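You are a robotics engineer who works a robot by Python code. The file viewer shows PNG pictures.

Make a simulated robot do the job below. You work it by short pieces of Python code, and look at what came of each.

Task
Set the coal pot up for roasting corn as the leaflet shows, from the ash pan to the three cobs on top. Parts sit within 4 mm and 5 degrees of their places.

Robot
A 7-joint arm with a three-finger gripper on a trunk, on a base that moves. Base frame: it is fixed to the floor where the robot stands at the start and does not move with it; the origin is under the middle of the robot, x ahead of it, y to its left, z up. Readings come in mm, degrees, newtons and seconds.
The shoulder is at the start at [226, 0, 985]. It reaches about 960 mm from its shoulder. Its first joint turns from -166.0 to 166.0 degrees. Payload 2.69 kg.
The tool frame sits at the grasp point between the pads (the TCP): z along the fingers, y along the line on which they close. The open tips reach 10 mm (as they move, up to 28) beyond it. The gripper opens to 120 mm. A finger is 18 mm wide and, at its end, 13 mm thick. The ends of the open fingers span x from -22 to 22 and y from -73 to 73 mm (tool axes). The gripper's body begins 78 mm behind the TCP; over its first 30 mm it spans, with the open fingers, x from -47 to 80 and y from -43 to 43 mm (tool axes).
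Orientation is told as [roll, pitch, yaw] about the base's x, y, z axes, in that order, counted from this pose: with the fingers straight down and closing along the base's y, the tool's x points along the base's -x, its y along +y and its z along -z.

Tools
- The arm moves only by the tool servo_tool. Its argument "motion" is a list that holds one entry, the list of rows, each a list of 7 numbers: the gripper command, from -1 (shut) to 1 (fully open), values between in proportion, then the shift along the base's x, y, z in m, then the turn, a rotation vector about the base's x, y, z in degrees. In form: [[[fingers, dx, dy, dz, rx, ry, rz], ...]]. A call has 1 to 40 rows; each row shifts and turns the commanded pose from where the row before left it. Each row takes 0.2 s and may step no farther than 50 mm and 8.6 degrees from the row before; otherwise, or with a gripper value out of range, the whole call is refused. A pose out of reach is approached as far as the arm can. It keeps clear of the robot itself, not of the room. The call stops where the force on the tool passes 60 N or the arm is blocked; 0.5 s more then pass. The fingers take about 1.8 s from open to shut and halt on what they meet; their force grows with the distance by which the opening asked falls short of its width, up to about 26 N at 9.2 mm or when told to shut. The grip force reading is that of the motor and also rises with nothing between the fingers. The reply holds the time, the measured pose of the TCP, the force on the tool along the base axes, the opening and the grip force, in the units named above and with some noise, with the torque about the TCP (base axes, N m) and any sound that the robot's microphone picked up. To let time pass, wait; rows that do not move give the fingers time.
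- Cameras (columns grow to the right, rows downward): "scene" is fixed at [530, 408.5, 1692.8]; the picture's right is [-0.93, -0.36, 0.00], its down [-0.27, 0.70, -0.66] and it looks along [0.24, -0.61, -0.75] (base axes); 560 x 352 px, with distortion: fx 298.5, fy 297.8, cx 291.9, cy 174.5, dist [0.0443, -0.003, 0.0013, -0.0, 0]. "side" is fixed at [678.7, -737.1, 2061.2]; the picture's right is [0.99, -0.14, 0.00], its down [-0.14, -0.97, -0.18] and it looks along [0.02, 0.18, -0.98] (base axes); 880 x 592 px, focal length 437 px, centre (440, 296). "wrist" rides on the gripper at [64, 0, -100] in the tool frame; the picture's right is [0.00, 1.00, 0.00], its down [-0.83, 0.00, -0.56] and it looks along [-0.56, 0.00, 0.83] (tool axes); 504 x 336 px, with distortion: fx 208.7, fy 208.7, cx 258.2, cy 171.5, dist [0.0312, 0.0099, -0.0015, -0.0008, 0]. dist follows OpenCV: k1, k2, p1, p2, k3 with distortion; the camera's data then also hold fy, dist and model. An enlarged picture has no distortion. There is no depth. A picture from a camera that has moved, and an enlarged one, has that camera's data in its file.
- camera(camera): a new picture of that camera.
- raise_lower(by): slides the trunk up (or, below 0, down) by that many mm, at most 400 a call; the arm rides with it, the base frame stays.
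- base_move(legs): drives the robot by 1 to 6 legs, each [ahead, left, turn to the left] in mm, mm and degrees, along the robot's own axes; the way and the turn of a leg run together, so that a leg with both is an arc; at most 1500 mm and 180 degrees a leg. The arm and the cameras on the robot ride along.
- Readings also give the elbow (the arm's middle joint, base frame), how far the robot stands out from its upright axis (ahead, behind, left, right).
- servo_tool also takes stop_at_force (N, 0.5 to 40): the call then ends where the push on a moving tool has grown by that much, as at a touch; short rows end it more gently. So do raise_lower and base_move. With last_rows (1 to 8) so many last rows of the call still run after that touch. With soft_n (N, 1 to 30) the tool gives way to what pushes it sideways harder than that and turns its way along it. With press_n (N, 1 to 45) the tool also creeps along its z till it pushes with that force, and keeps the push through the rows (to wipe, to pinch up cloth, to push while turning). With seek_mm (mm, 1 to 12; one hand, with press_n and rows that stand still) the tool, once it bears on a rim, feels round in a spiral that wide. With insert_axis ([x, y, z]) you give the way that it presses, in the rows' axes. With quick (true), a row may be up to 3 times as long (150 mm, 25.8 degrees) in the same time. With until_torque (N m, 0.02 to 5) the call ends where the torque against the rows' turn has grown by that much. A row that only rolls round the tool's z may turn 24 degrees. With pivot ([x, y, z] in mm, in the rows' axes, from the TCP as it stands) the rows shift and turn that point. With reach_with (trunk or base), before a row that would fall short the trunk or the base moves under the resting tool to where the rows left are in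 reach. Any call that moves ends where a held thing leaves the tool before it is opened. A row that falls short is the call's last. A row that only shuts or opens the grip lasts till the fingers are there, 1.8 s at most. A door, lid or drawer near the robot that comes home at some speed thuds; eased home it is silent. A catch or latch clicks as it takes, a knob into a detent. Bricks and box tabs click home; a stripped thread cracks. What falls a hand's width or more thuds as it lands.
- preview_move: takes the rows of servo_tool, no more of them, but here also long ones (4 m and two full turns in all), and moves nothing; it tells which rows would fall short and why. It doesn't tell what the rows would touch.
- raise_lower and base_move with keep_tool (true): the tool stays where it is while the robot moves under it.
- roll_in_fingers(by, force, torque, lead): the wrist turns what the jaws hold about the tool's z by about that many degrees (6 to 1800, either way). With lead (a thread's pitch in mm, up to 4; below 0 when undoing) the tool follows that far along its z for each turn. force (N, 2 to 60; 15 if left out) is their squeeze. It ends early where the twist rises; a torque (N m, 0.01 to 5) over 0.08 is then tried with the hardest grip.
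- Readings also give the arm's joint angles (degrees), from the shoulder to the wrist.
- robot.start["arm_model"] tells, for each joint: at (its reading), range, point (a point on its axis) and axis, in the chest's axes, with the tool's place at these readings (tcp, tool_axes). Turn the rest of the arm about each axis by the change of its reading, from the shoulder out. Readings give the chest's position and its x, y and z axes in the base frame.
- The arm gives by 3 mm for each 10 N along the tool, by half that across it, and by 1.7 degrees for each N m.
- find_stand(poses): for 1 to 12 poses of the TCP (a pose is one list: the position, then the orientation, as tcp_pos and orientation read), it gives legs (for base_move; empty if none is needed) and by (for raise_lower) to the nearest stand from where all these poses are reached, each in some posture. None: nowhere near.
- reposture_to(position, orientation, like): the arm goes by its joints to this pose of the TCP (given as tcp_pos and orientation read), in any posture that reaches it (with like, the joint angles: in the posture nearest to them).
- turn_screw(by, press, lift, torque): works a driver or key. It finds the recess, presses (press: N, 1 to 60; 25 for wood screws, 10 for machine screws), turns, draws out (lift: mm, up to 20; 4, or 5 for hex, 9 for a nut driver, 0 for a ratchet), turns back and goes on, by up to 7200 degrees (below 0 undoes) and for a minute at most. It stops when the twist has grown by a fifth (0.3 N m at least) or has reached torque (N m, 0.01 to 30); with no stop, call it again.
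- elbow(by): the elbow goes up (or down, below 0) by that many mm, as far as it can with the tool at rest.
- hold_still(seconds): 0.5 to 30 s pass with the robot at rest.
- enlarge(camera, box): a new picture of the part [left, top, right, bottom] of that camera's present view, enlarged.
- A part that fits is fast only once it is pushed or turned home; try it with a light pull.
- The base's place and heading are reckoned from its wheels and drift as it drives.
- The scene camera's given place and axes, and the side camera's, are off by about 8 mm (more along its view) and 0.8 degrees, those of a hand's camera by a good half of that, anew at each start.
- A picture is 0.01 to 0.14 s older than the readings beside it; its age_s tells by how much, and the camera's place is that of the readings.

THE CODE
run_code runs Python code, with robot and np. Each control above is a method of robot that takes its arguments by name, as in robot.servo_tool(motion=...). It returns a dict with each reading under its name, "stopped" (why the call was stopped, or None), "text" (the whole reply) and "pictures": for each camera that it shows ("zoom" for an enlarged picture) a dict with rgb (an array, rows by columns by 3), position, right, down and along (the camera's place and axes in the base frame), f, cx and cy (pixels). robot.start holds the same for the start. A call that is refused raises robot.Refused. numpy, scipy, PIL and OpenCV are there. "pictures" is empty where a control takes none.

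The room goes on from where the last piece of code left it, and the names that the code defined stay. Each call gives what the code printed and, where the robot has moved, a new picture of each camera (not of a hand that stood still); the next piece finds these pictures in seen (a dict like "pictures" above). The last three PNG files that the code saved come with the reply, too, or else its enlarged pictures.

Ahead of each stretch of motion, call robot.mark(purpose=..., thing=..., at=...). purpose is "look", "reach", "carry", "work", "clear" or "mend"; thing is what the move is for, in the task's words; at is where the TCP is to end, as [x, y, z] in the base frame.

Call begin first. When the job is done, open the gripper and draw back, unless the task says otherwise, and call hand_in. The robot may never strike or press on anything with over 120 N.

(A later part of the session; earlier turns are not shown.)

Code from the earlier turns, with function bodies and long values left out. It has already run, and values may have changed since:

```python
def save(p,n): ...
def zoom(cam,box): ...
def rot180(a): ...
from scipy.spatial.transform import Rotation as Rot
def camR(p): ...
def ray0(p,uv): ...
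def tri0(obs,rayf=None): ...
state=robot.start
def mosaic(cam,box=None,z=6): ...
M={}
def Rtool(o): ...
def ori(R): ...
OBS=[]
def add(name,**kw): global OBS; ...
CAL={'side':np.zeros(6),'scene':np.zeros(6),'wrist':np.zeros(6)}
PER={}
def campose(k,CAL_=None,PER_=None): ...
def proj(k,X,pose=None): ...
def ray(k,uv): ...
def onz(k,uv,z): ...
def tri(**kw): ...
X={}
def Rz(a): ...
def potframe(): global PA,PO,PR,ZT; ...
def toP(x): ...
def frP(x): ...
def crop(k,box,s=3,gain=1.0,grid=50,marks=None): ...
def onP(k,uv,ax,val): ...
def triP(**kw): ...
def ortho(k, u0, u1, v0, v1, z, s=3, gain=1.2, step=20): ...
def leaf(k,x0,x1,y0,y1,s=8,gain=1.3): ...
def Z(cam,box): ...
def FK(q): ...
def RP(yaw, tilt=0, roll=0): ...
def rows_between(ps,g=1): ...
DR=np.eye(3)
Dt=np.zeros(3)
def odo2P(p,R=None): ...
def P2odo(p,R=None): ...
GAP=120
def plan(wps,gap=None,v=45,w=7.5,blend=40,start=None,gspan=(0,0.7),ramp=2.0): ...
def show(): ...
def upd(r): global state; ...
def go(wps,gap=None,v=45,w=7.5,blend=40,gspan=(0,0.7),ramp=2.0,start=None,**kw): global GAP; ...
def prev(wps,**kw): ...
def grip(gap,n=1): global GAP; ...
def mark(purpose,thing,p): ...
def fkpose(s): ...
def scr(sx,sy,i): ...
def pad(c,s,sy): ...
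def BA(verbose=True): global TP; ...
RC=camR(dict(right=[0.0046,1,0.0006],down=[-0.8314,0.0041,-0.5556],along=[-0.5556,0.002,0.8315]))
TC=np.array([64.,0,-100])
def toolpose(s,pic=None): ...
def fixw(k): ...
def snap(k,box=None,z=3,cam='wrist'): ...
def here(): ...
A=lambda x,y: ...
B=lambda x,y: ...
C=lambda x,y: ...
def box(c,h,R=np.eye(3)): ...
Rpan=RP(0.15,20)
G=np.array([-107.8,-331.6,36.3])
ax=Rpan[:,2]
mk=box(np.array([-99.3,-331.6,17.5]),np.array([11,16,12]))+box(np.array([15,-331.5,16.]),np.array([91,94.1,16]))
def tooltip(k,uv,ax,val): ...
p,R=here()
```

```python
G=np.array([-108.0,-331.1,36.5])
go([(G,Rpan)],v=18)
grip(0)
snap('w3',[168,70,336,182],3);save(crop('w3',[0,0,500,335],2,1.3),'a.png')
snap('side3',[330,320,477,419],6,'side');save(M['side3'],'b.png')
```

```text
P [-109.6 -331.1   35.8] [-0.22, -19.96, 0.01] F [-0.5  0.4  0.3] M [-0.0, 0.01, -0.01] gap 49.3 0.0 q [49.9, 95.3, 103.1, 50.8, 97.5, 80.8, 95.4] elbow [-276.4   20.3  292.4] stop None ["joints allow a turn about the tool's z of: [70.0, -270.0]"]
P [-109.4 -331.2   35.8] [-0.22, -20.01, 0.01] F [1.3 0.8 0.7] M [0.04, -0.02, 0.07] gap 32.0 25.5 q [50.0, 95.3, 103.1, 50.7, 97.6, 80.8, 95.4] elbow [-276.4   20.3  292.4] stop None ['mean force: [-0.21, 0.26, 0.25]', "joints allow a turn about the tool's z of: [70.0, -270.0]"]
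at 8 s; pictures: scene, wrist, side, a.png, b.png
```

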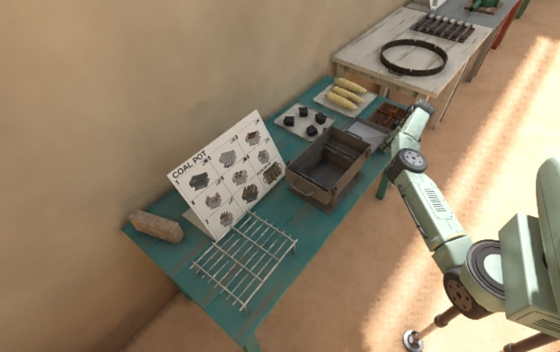

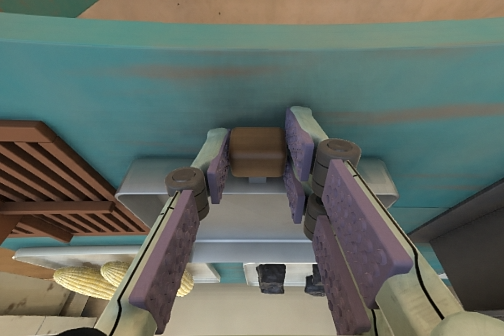

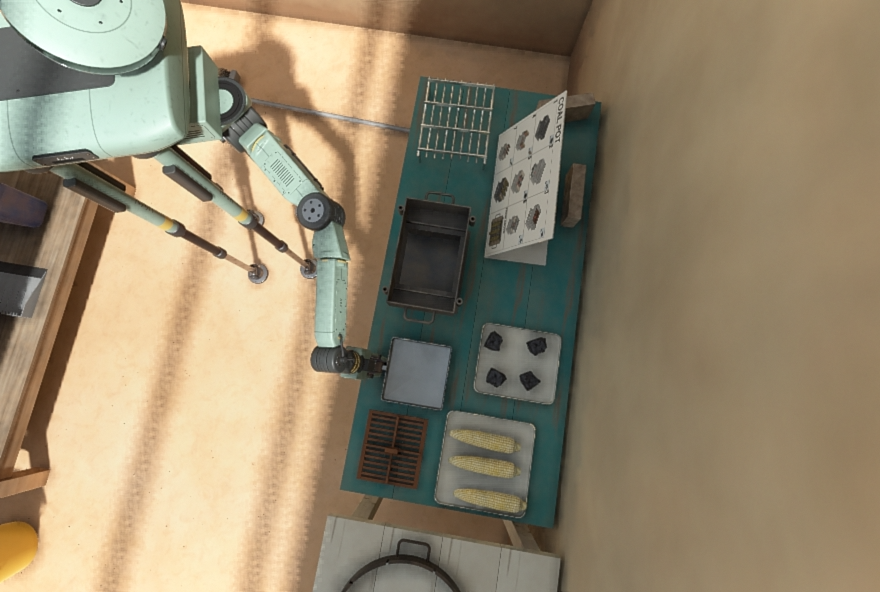

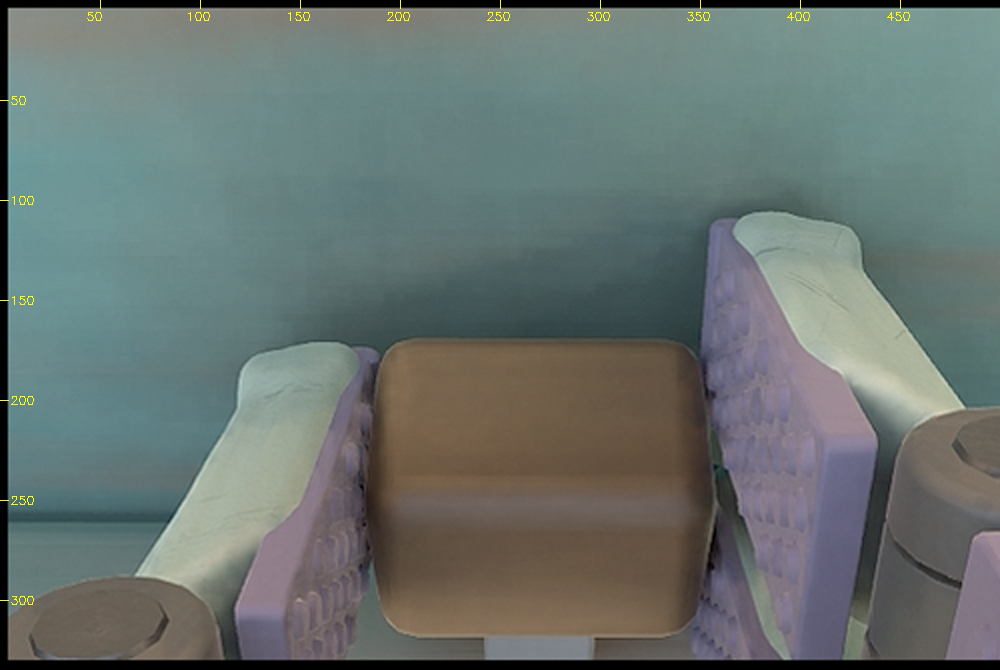

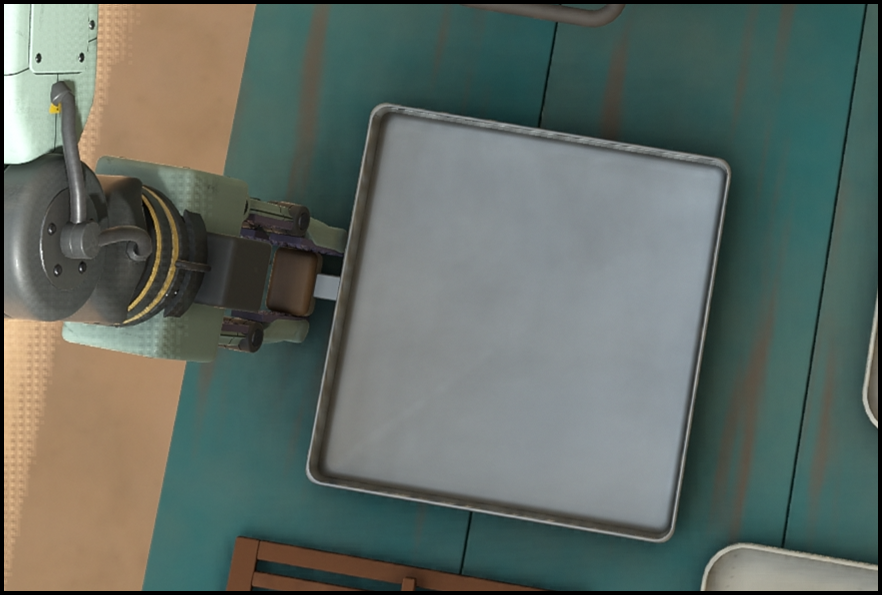

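```python
pG,RG=here();panT=((np.array([15,-331.1,0.3])-pG)@RG,RG.T@Rz(0.15))
CMD=None
def go(wps,gap=None,v=45,w=7.5,blend=40,gspan=(0,0.7),ramp=2.0,meas=False,**kw):
    global GAP,CMD
    st=here()
    if CMD is not None and not meas:
        c=odo2P(*CMD)
        if np.linalg.norm(c[0]-st[0])<8: st=c
    rows,path=plan(wps,gap,v,w,blend,st,gspan,ramp)
    a,b=P2odo(*st),P2odo(*path[-1]);c=CMD if (CMD is not None and np.linalg.norm(CMD[0]-a[0])<8) else a
    for i in range(0,len(rows),40):
        r=upd(robot.servo_tool(motion=[rows[i:i+40]],**kw))
        if r['stopped']: break
    CMD=None if r['stopped'] else (c[0]+b[0]-a[0],b[1]@a[1].T@c[1])
    if gap is not None: GAP=gap
    return r
def held(T):
    p,R=here();return p+R@T[0],R@T[1]
mark('carry','ash pan',(-124,0,39))
go([(pG+[0,0,10],RG),(pG+[-25,15,22],RG)],v=14)
snap('w4',[84,112,420,280],3);c,R=held(panT);mk=box(c+R@[0,0,16],np.array([91,94.1,16]),R)
save(crop('w4',[0,0,1000,500],1.5,1.2,marks=mk),'a.png')
snap('scene4',[335,105,428,163],6,'scene');save(crop('scene4',[0,0,560,350],2,1.2,marks=mk),'b.png')
```

```text
P [-134.4 -315.3   59.7] [-0.0, -19.7, 0.47] F [-0.3  0.2 -2.3] M [0.02, 0.15, 0.02] gap 32.0 25.6 q [45.9, 98.4, 102.1, 60.9, 96.6, 83.5, 89.8] elbow [-258.4   40.2  311.3] stop None ["joints allow a turn about the tool's z of: [80.0, -260.0]"]
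at 9 s; pictures: scene, wrist, side, a.png, b.png
```

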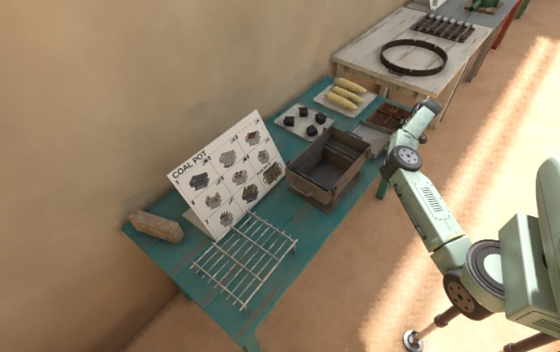

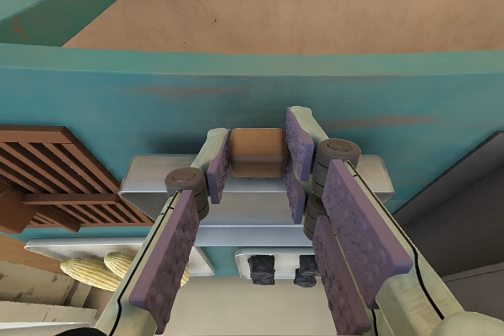

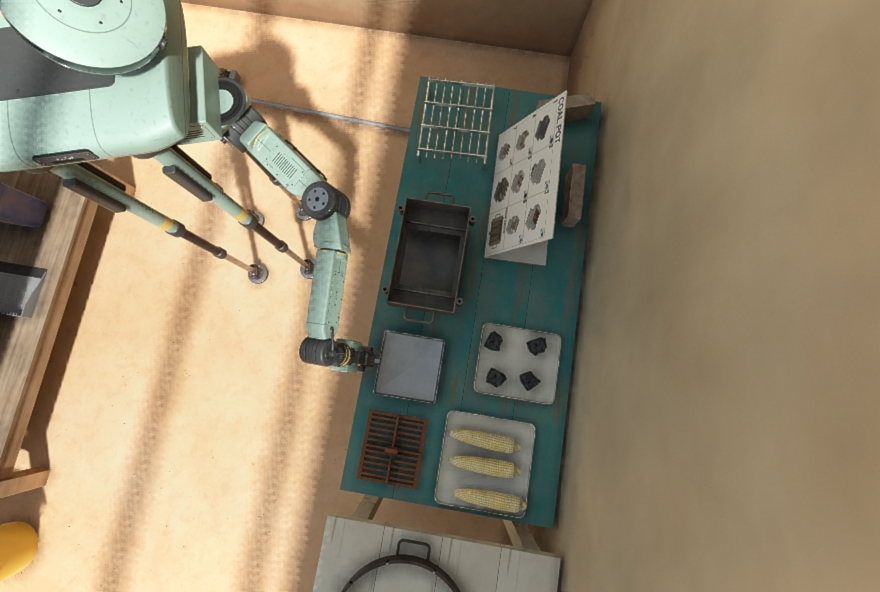

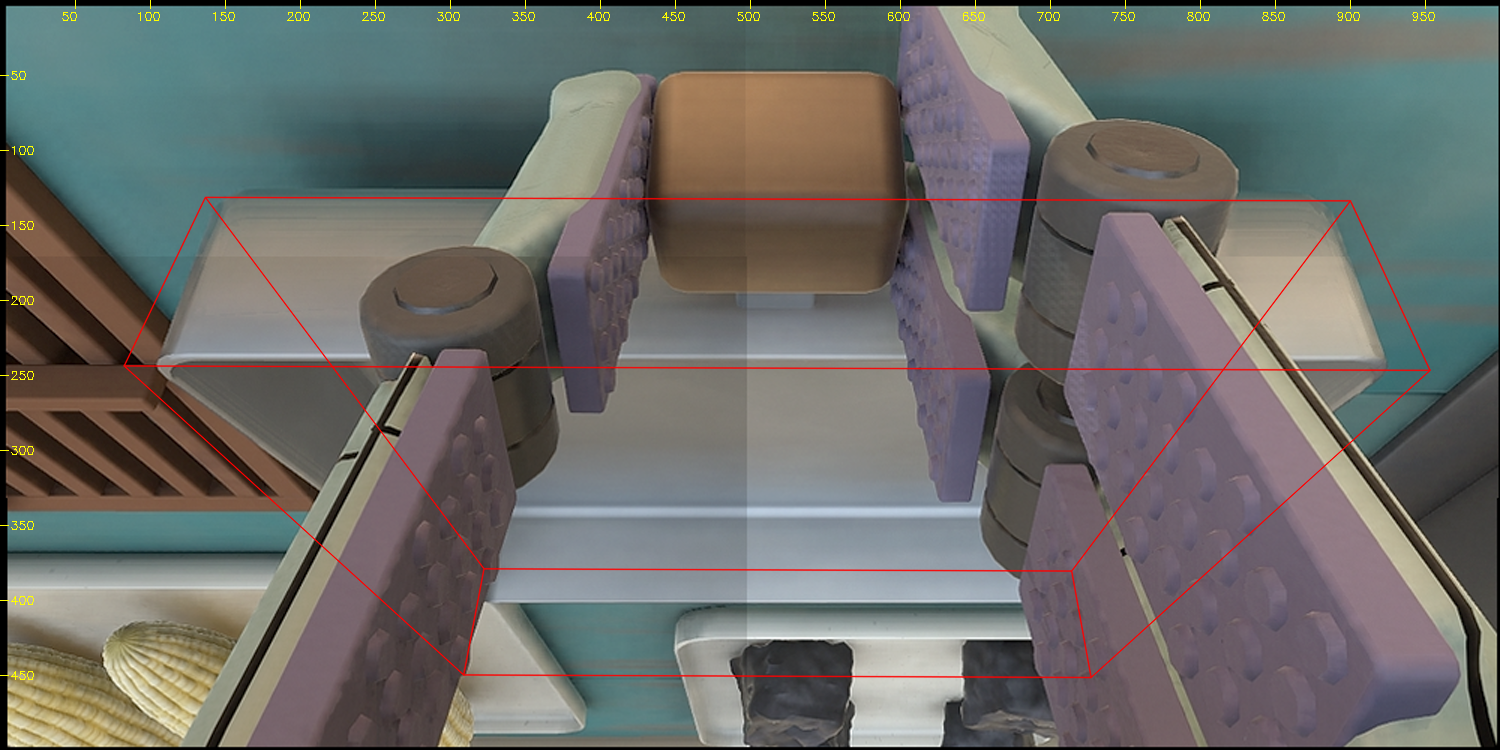

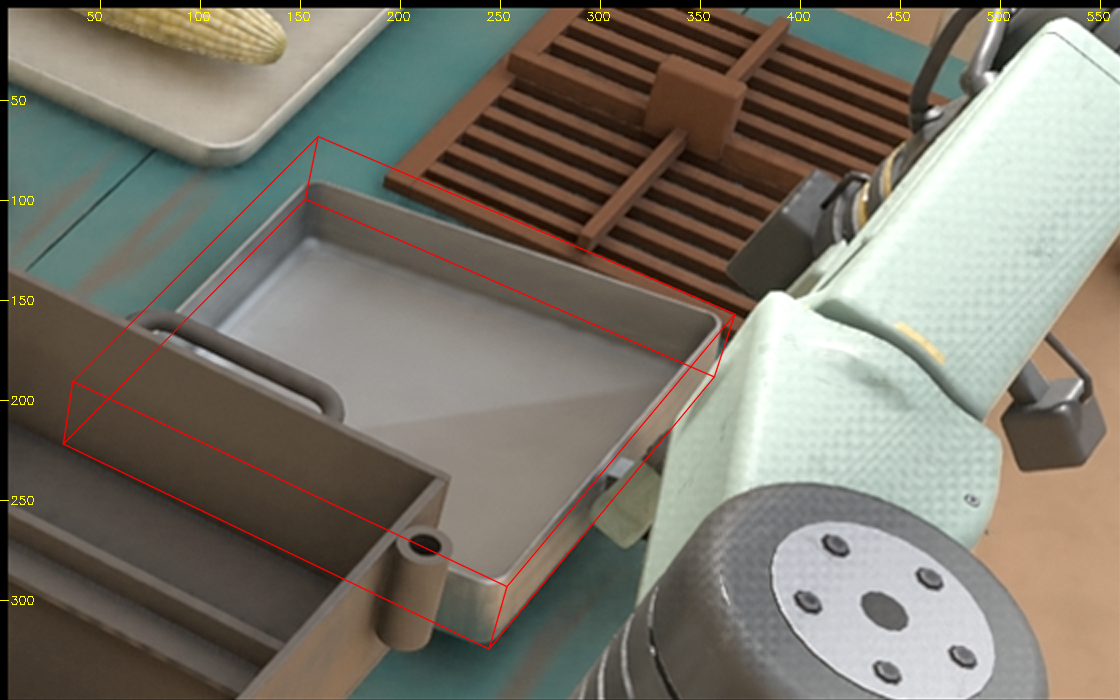

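```python
z0=pG[2]
wps=[((-200,-295,z0+5),RG),((-332,-268,z0+4),RG),((-332,-90,z0+3),RG),((-331,0,z0-16),RG)]
rows,path=plan(wps,v=28,blend=[30,30,30])
print([(round(p[0]+215.4),round(p[1]+94)) for p,R in path]);pv=robot.preview_move(motion=[rows])['text'];print(pv)
if pv.startswith('every'):
    go(wps,v=28,blend=[30,30,30])
    snap('w5',z=3);save(M['w5'],'a.png')
    snap('side5',[290,185,437,310],6,'side');save(ortho('side5',-340,-60,-150,150,30,4),'b.png')
```

```text
[(81, -221), (75, -219), (55, -213), (29, -206), (3, -199), (-25, -193), (-52, -187), (-79, -182), (-104, -173), (-115, -155), (-117, -128), (-117, -100), (-117, -72), (-117, -44), (-117, -16), (-116, 12), (-116, 39), (-116, 67), (-116, 87), (-116, 94)]
every row is in reach
P [-330.9   -0.3   20.8] [0.43, -20.17, 0.08] F [-0.6 -0.5  0. ] M [-0.15, -0.13, -0.21] gap 32.0 25.8 q [6.1, 105.7, 100.4, 144.7, 103.8, 85.4, 45.2] elbow [-210.3  275.5  355.1] stop None ["joints allow a turn about the tool's z of: [130.0, -220.0]"]
at 13 s; pictures: scene, wrist, side, a.png, b.png
```

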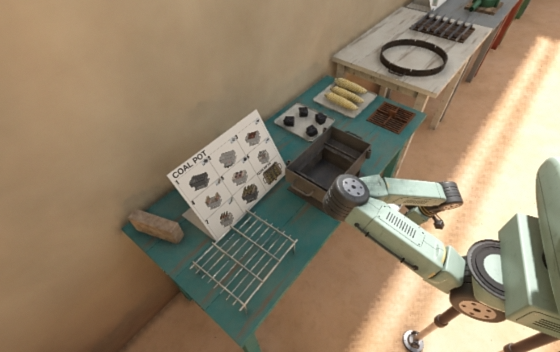

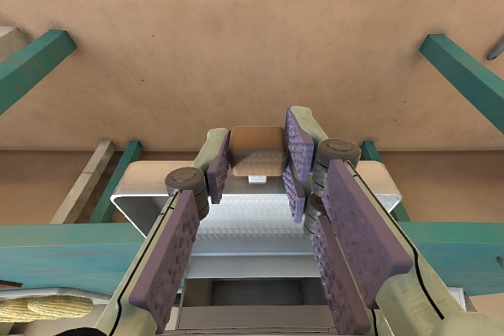

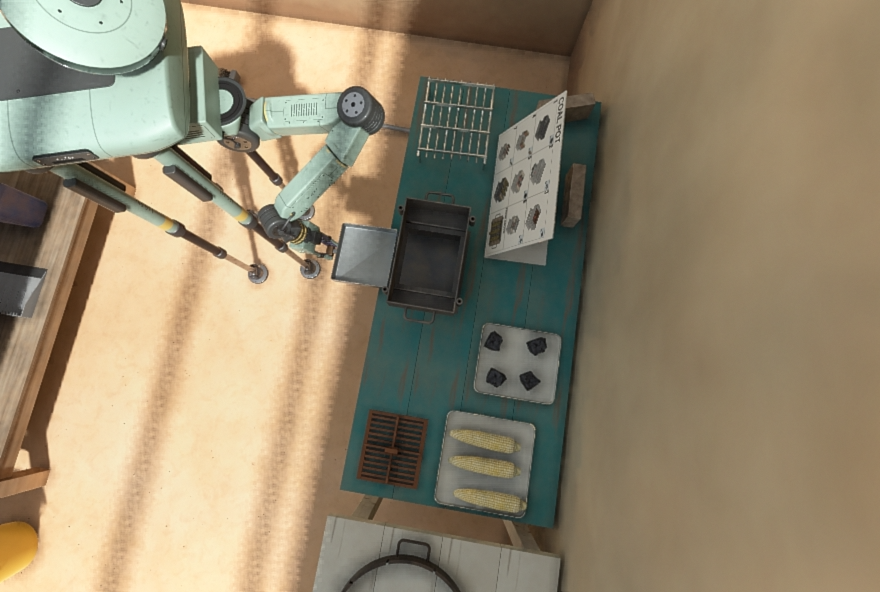

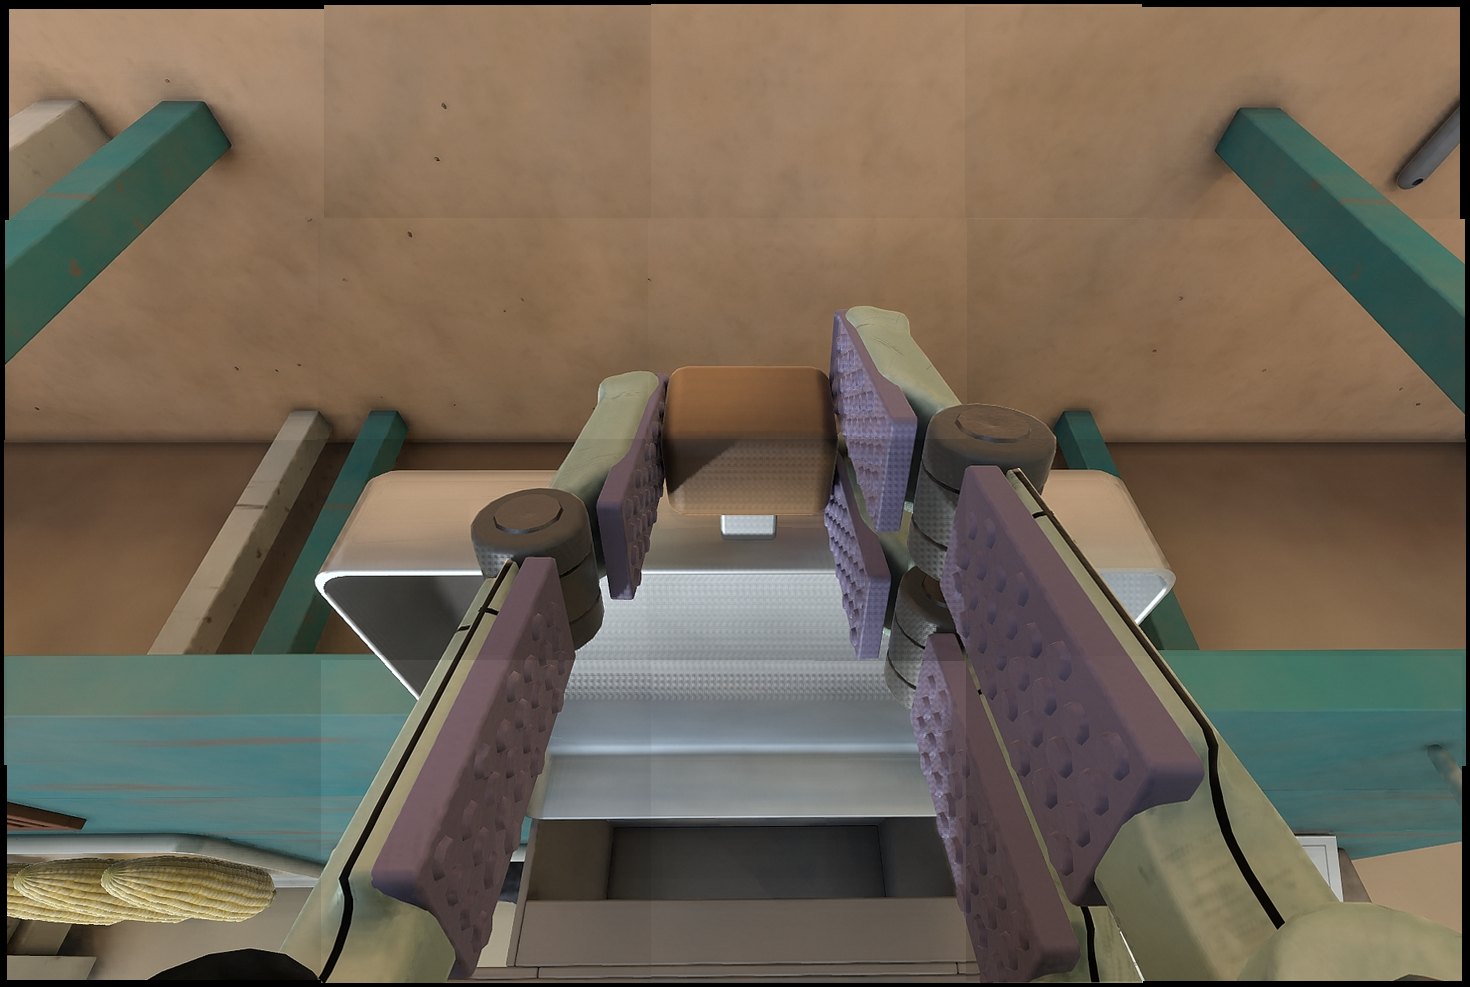

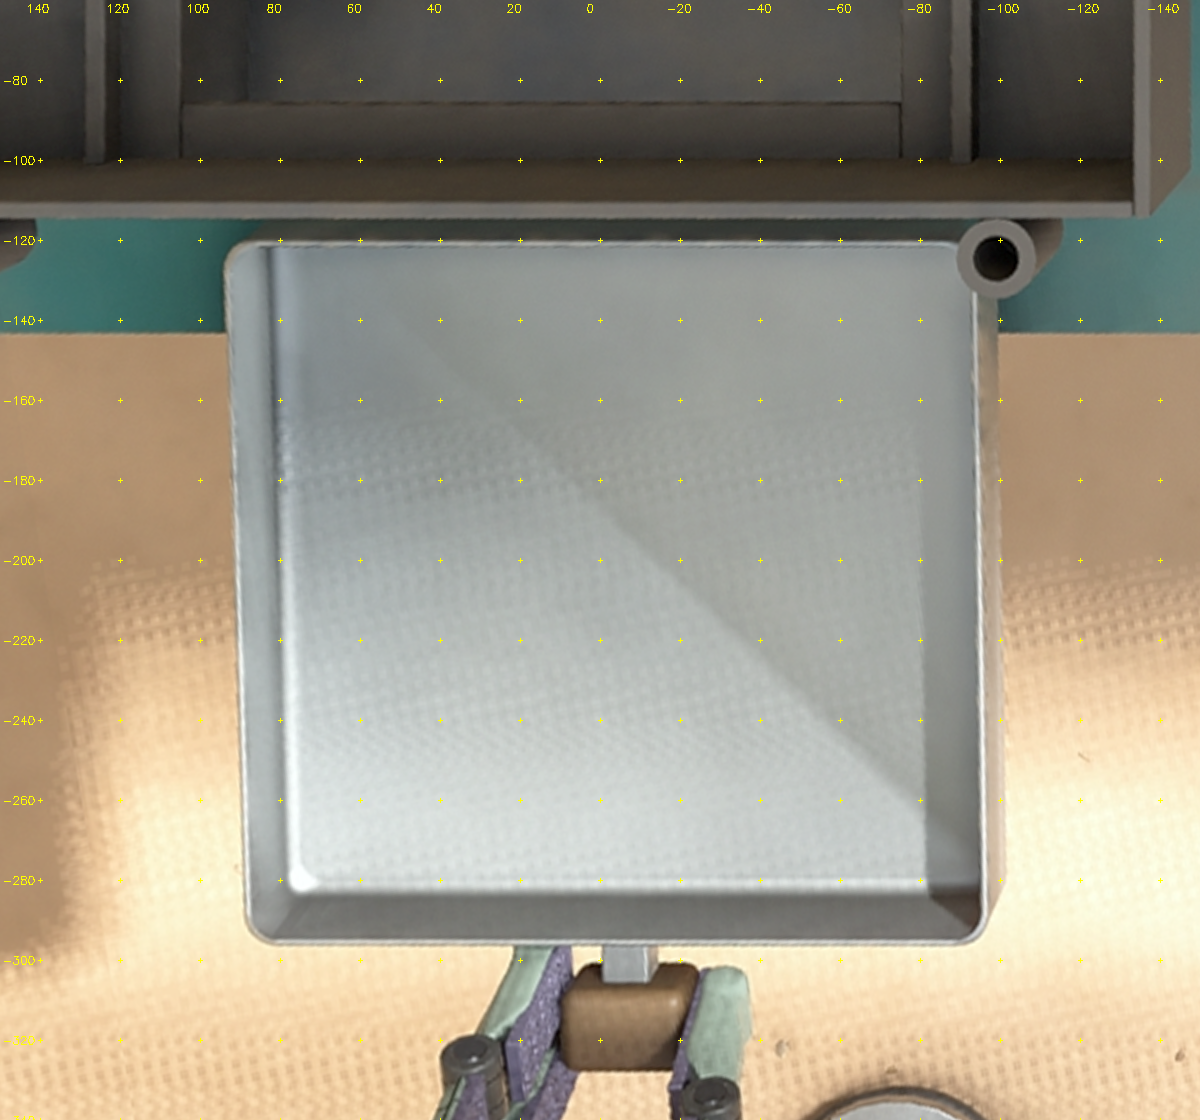

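```python
r=go([((-312,1.0,z0-15),RG),((-280,1.0,z0-3),RG)],v=6,blend=8,ramp=1,stop_at_force=7)
if not r['stopped']:
    go([((-250,1.0,z0+4),RG),((-140,0.8,z0+3.5),RG)],v=20,blend=15)
snap('side6',[345,190,492,320],6,'side');save(ortho('side6',-180,110,-170,170,35,3.5,1.4),'b.png')
snap('w6',[84,60,420,280],3);save(M['w6'],'a.png')
```

```text
P [-279.1    1.7   32.5] [-0.02, -19.88, 0.31] F [-0.6  0.  -2.5] M [0.02, 0.13, 0.05] gap 32.0 25.6 q [-0.5, 106.9, 98.8, 139.9, 102.7, 82.2, 56.0] elbow [-220.3  314.8  366. ] stop None ["joints allow a turn about the tool's z of: [120.0, -240.0]"]
P [-139.9    0.7   40.5] [0.08, -19.94, 0.21] F [-2.   0.4  2.5] M [0.05, 0.2, -0.02] gap 32.0 25.6 q [-6.0, 106.2, 100.2, 120.9, 101.4, 75.9, 79.7] elbow [-229.   347.4  360.7] stop None ["joints allow a turn about the tool's z of: [90.0, -270.0]"]
at 18 s; pictures: scene, wrist, side, b.png, a.png
```

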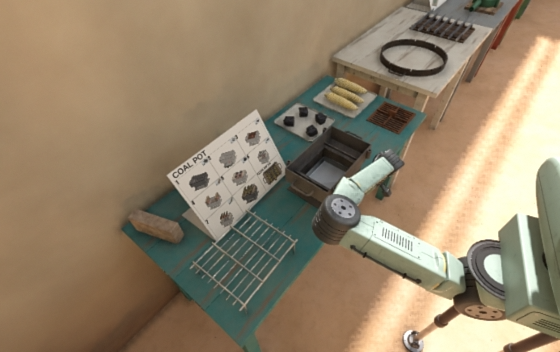

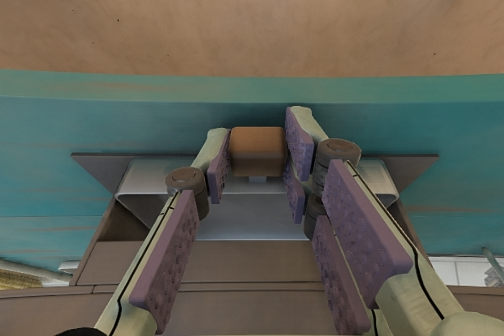

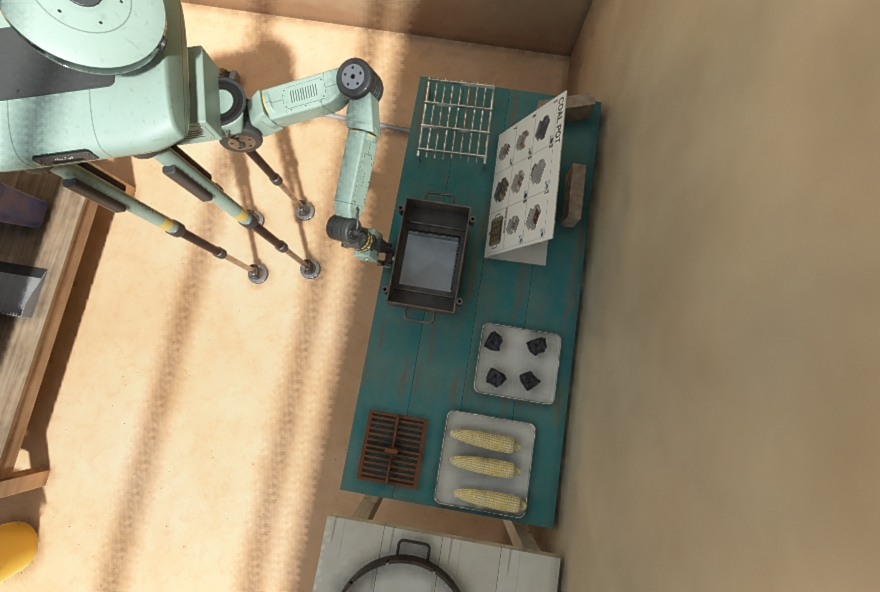

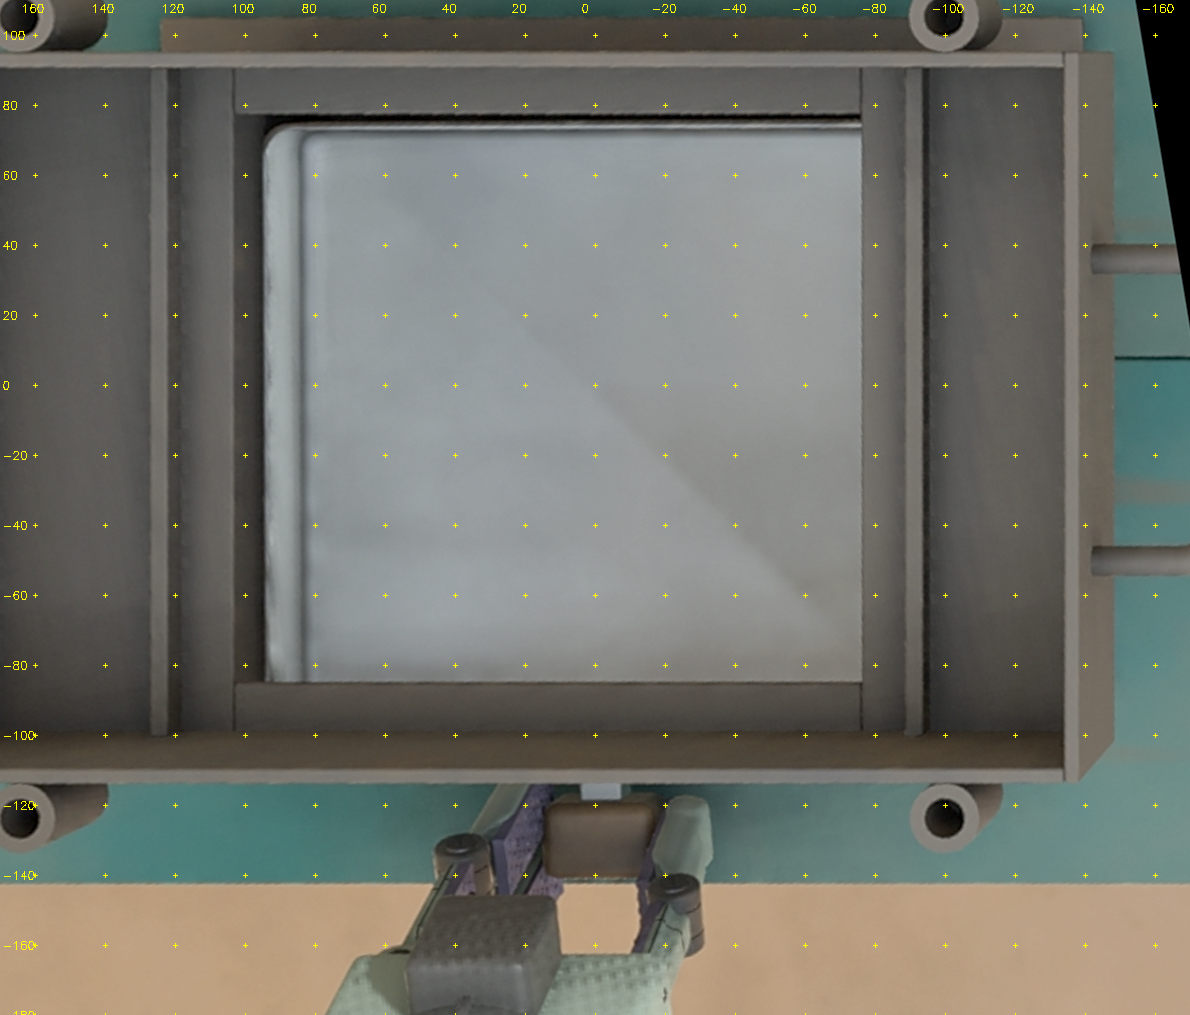

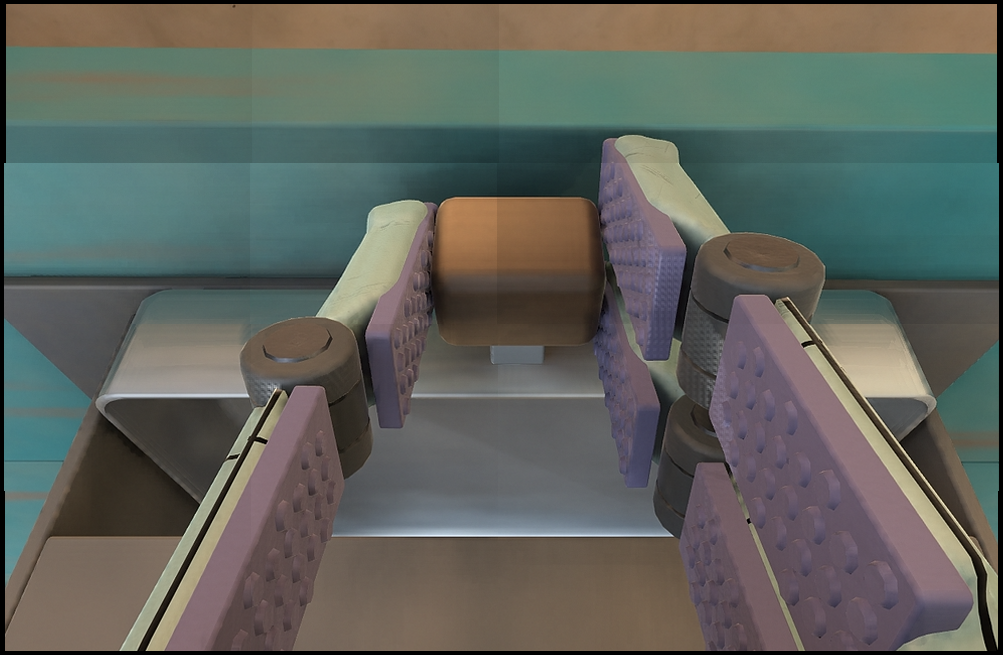

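```python
r=go([((-124.8,0.5,z0+2.6),RG)],v=5,ramp=1,stop_at_force=6)
mark('clear','ash pan',(-200,-60,230))
grip(52)
p,R=here()
go([(p+[-45,0,45],R),((-200,-60,230),RP(0,0))],v=[28,42],blend=40)
snap('side7',[345,190,492,320],6,'side');save(ortho('side7',-150,110,-170,170,30,3.5,1.4),'b.png')
snap('w7',z=3);save(crop('w7',[0,0,1470,987],1,1.2,grid=100,marks=box(np.array([0,0,19.]),np.array([91,94.1,16]))+[X[n] for n in X]),'a.png')
```

```text
P [-126.1    0.6   41.3] [0.04, -20.39, 0.12] F [ 3.2 -0.6  2.9] M [0.05, 0.01, 0.02] gap 32.0 26.0 q [-6.0, 106.0, 100.5, 119.0, 101.7, 75.3, 81.6] elbow [-228.   347.   357.2] stop stopped in row 5: the force on the tool changed by as much as was asked; the commanded pose now lies on the row's line, as far along as the tool got ["joints allow a turn about the tool's z of: [90.0, -270.0]", "stopped in row 5: the force on the tool changed by as much as was asked; the commanded pose now lies on the row's line, as far along as the tool got"]
P [-126.5    0.5   41.6] [-0.0, -20.4, 0.17] F [-0.1 -0.4 -0.3] M [0.0, 0.0, 0.02] gap 51.7 0.1 q [-6.1, 106.0, 100.6, 119.1, 101.7, 75.2, 81.6] elbow [-230.2  344.6  357.5] stop None ['mean force: [-0.03, -0.01, -0.07]', "joints allow a turn about the tool's z of: [90.0, -270.0]"]
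P [-201.4  -59.6  228.3] [-0.03, 0.4, 0.05] F [0.2 0.8 0.5] M [0.01, 0.03, 0.01] gap 51.7 0.1 q [2.3, 110.9, 77.0, 101.7, 66.3, 97.6, 89.5] elbow [-229.8  297.7  403.3] stop None ["joints allow a turn about the tool's z of: [80.0, -260.0]"]
at 23 s; pictures: scene, wrist, side, b.png, a.png
```

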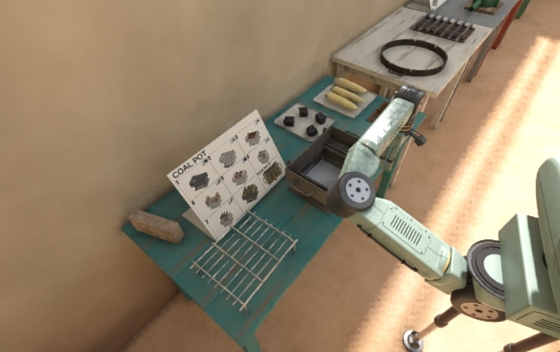

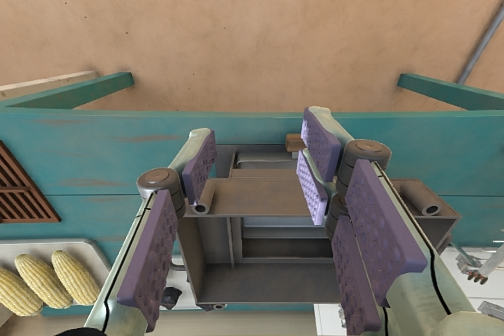

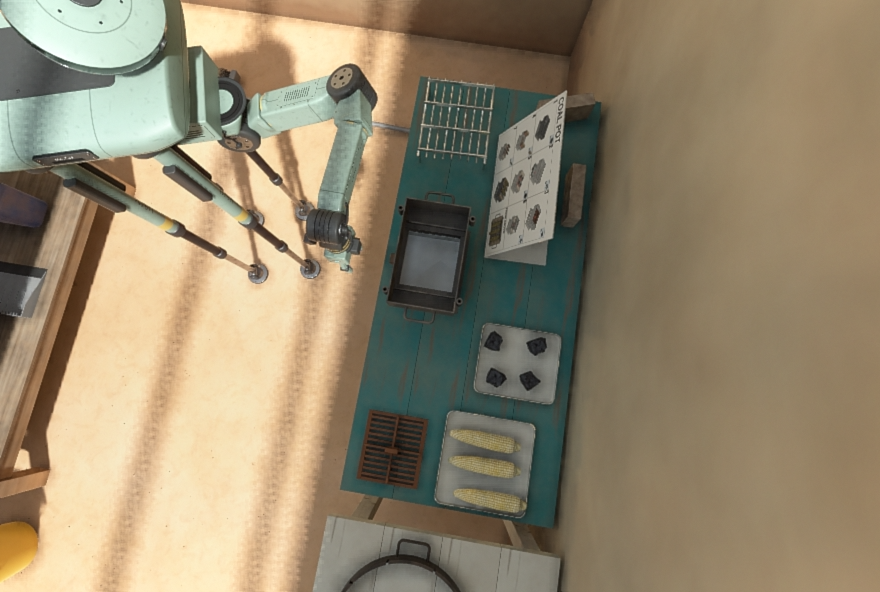

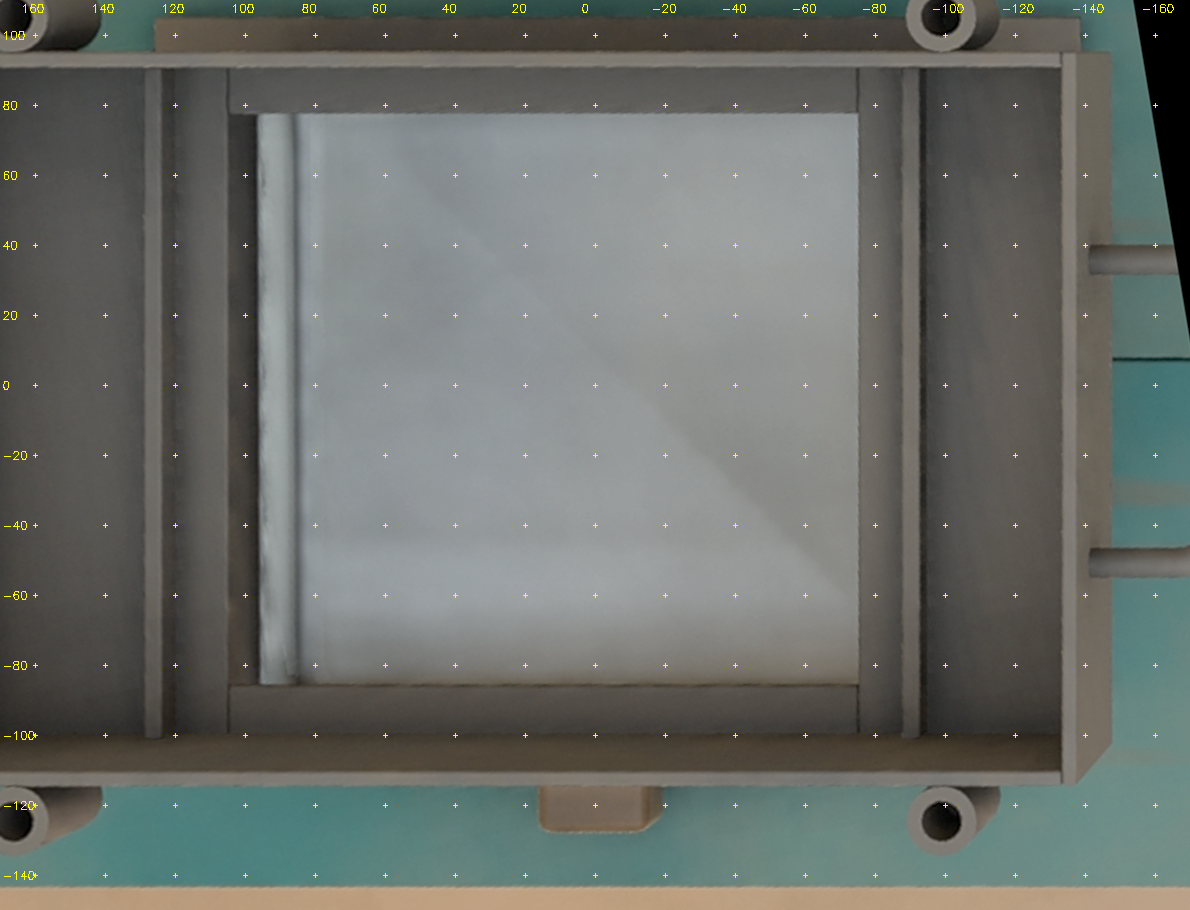

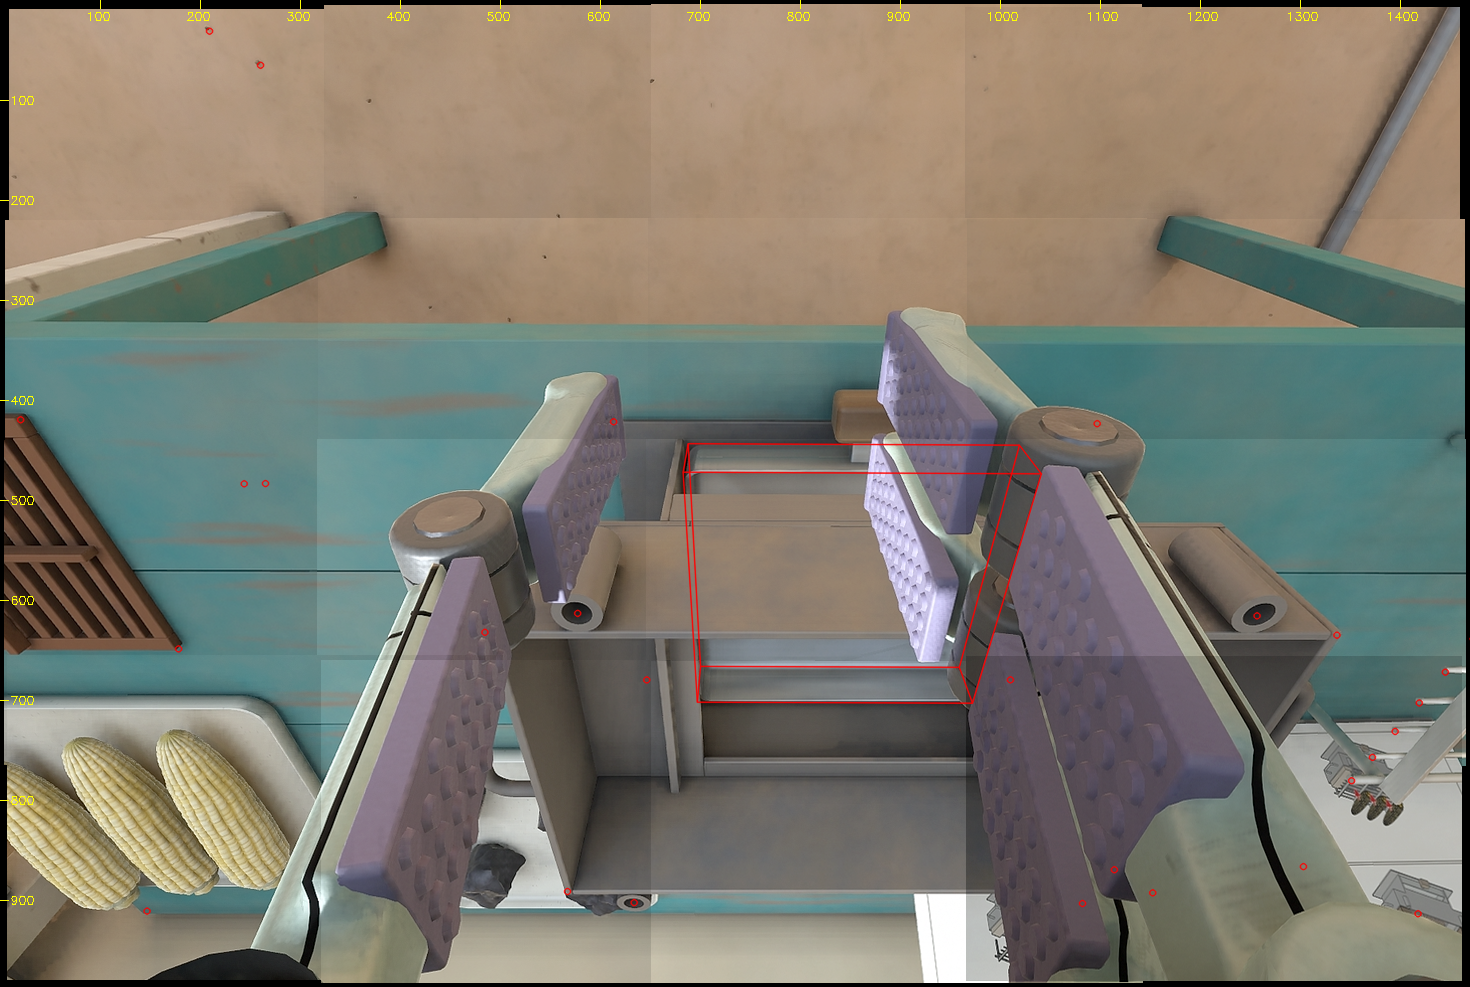

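```python
add('tNR',w7=(577,612.5));add('tNL',w7=(1259,614.5));add('tFR',w7=(633.5,903));add('f1',w7=(208,29));add('f2',w7=(258.5,63.5))
a=[o for o in OBS if o[1]=='w7' and o[0] in('f1','f2')]
print(proj('w7',X['f1']),proj('w7',X['f2']))
if np.linalg.norm(proj('w7',X['f1'])-[208,29])>20: add('f2',w7=(208,29));add('f1',w7=(258.5,63.5))
add('gFL',w7=(179,649));add('rR1',w7=(1446,670)) if np.linalg.norm(proj('w7',X['rR1'])-[1446,670])<5 else [add(n,w7=(1446,670)) for n in X if np.linalg.norm(proj('w7',X[n])-[1446,670])<5]
BA();potframe()
for n in ['gNL','gFL','gFR','gNR']:print(n,toP(X[n]),end=' ')
def shoulder():
    C=np.array(state['chest axes']).T;return odo2P(C@[100,0,0]+state['chest position']),np.degrees(np.arctan2(*(PR.T@DR@C)[1::-1,0]))
def drive(S,turn=0,**kw):
    global CMD
    s,h=shoulder();c=s-Rz(h)@[228,0,0];c2=np.r_[S,s[2]]-Rz(h+turn)@[228,0,0];d=(c2-c)@Rz(h+turn/2)
    r=robot.base_move(legs=[[float(d[0]),float(d[1]),float(turn)]],**kw);CMD=None;upd(r);print('leg',d,'shoulder',shoulder(),r['robot x, y, heading']);return r
print(shoulder())
mark('reach','grate',(-17.4,-557.7,47))
drive((-350,0))
go([((-17.4,-557.7,120),RP(0))],gap=46)
snap('w8');save(crop('w8',[0,0,1470,987],1,1.2,grid=100,marks=[X[n] for n in X]),'a.png')
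```

```text
[260.6  65.3] [209.6  31.2]
{'side': [1.27, -7.25, 5.58, -0.38, -0.5, 0.16], 'scene': [1.63, -1.21, 10.23, -0.14, -0.19, 0.19], 'wrist': [-0.16, 0.54, 12.32, 0.22, 0.03, 0.05]} [718.  873.7 872.6 720.9 725.1] [  17.    42.5 -127.1  -91.    13.     9.     9.7   60.2] cost 45.49587643349622
{0.0: [-0.06, 0.04, -0.36, -0.06, 0.03, -0.0], 2.5: [0.08, 0.12, 0.41, 0.03, 0.03, 0.01], 5.4: [-0.26, -0.16, 0.26, -0.06, 0.02, 0.02], 23.5: [0.21, -0.04, -0.21, 0.01, -0.05, -0.02]} {'w0': [0.04, 0.09, 0.04, 0.0, -0.0, -0.0], 'w1': [0.02, 0.01, -0.19, 0.01, 0.01, -0.0], 'w2': [-0.13, -0.08, 0.13, -0.02, 0.01, 0.01], 'w7': [0.11, -0.02, -0.1, 0.0, -0.01, -0.01]}
[ 0.2  0.4  0.2 -0.3 -0.4  0.1  0.6 -0.2  0.1 -0.2  0.3  0.5 -0.2  0.1 -0.4 -0.3  0.4 -0.5  0.6  0.4  0.  -0.1 -0.3  0.2  0.3 -0.3  0.4 -0.1 -0.1
 -0.4  0.1 -0.2  0.5  0.3  0.1 -0.  -0.2  0.3 -0.3 -0.1  0.1  0.5 -0.1  0.  -0.2  0.1 -0.3 -0.2]
[('gFL', 'scene0', [-1.5, 1.4])]
[ 687.  -398.4  718. ] -17.577866788026263
gNL [-105.9 -458.7    7. ] gFL [  70.8 -458.9    7.2] gFR [  71.4 -654.9    7.1] gNR [-105.6 -655.4    7.2] (array([-559.6,  241.3,  265.9]), np.float64(17.577866788026263))
P [   6.3 -303.1  227.5] [-0.06, 0.41, -0.07] F [-0.5 -0.5  0.2] M [0.01, 0.03, -0.02] gap 51.7 0.0 q [2.3, 110.9, 77.1, 101.8, 66.3, 97.5, 89.5] elbow [-22.3  55.4 403.2] stop None []
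leg [ 126.9 -293.3    0. ] shoulder (array([-351.5,   -1.4,  265.3]), np.float64(17.48046405668525)) [127.3, -297.3, -0.3]
P [ -16.7 -558.2  118.7] [0.33, -0.05, 0.02] F [-0.1 -0.3  0. ] M [0.01, -0.03, 0.0] gap 45.6 0.0 q [45.8, 101.6, 94.5, 61.0, 77.7, 92.0, 90.9] elbow [ -56.6 -201.3  337.2] stop None ["joints allow a turn about the tool's z of: [80.0, -270.0]"]
at 29 s; pictures: scene, wrist, side, a.png
```

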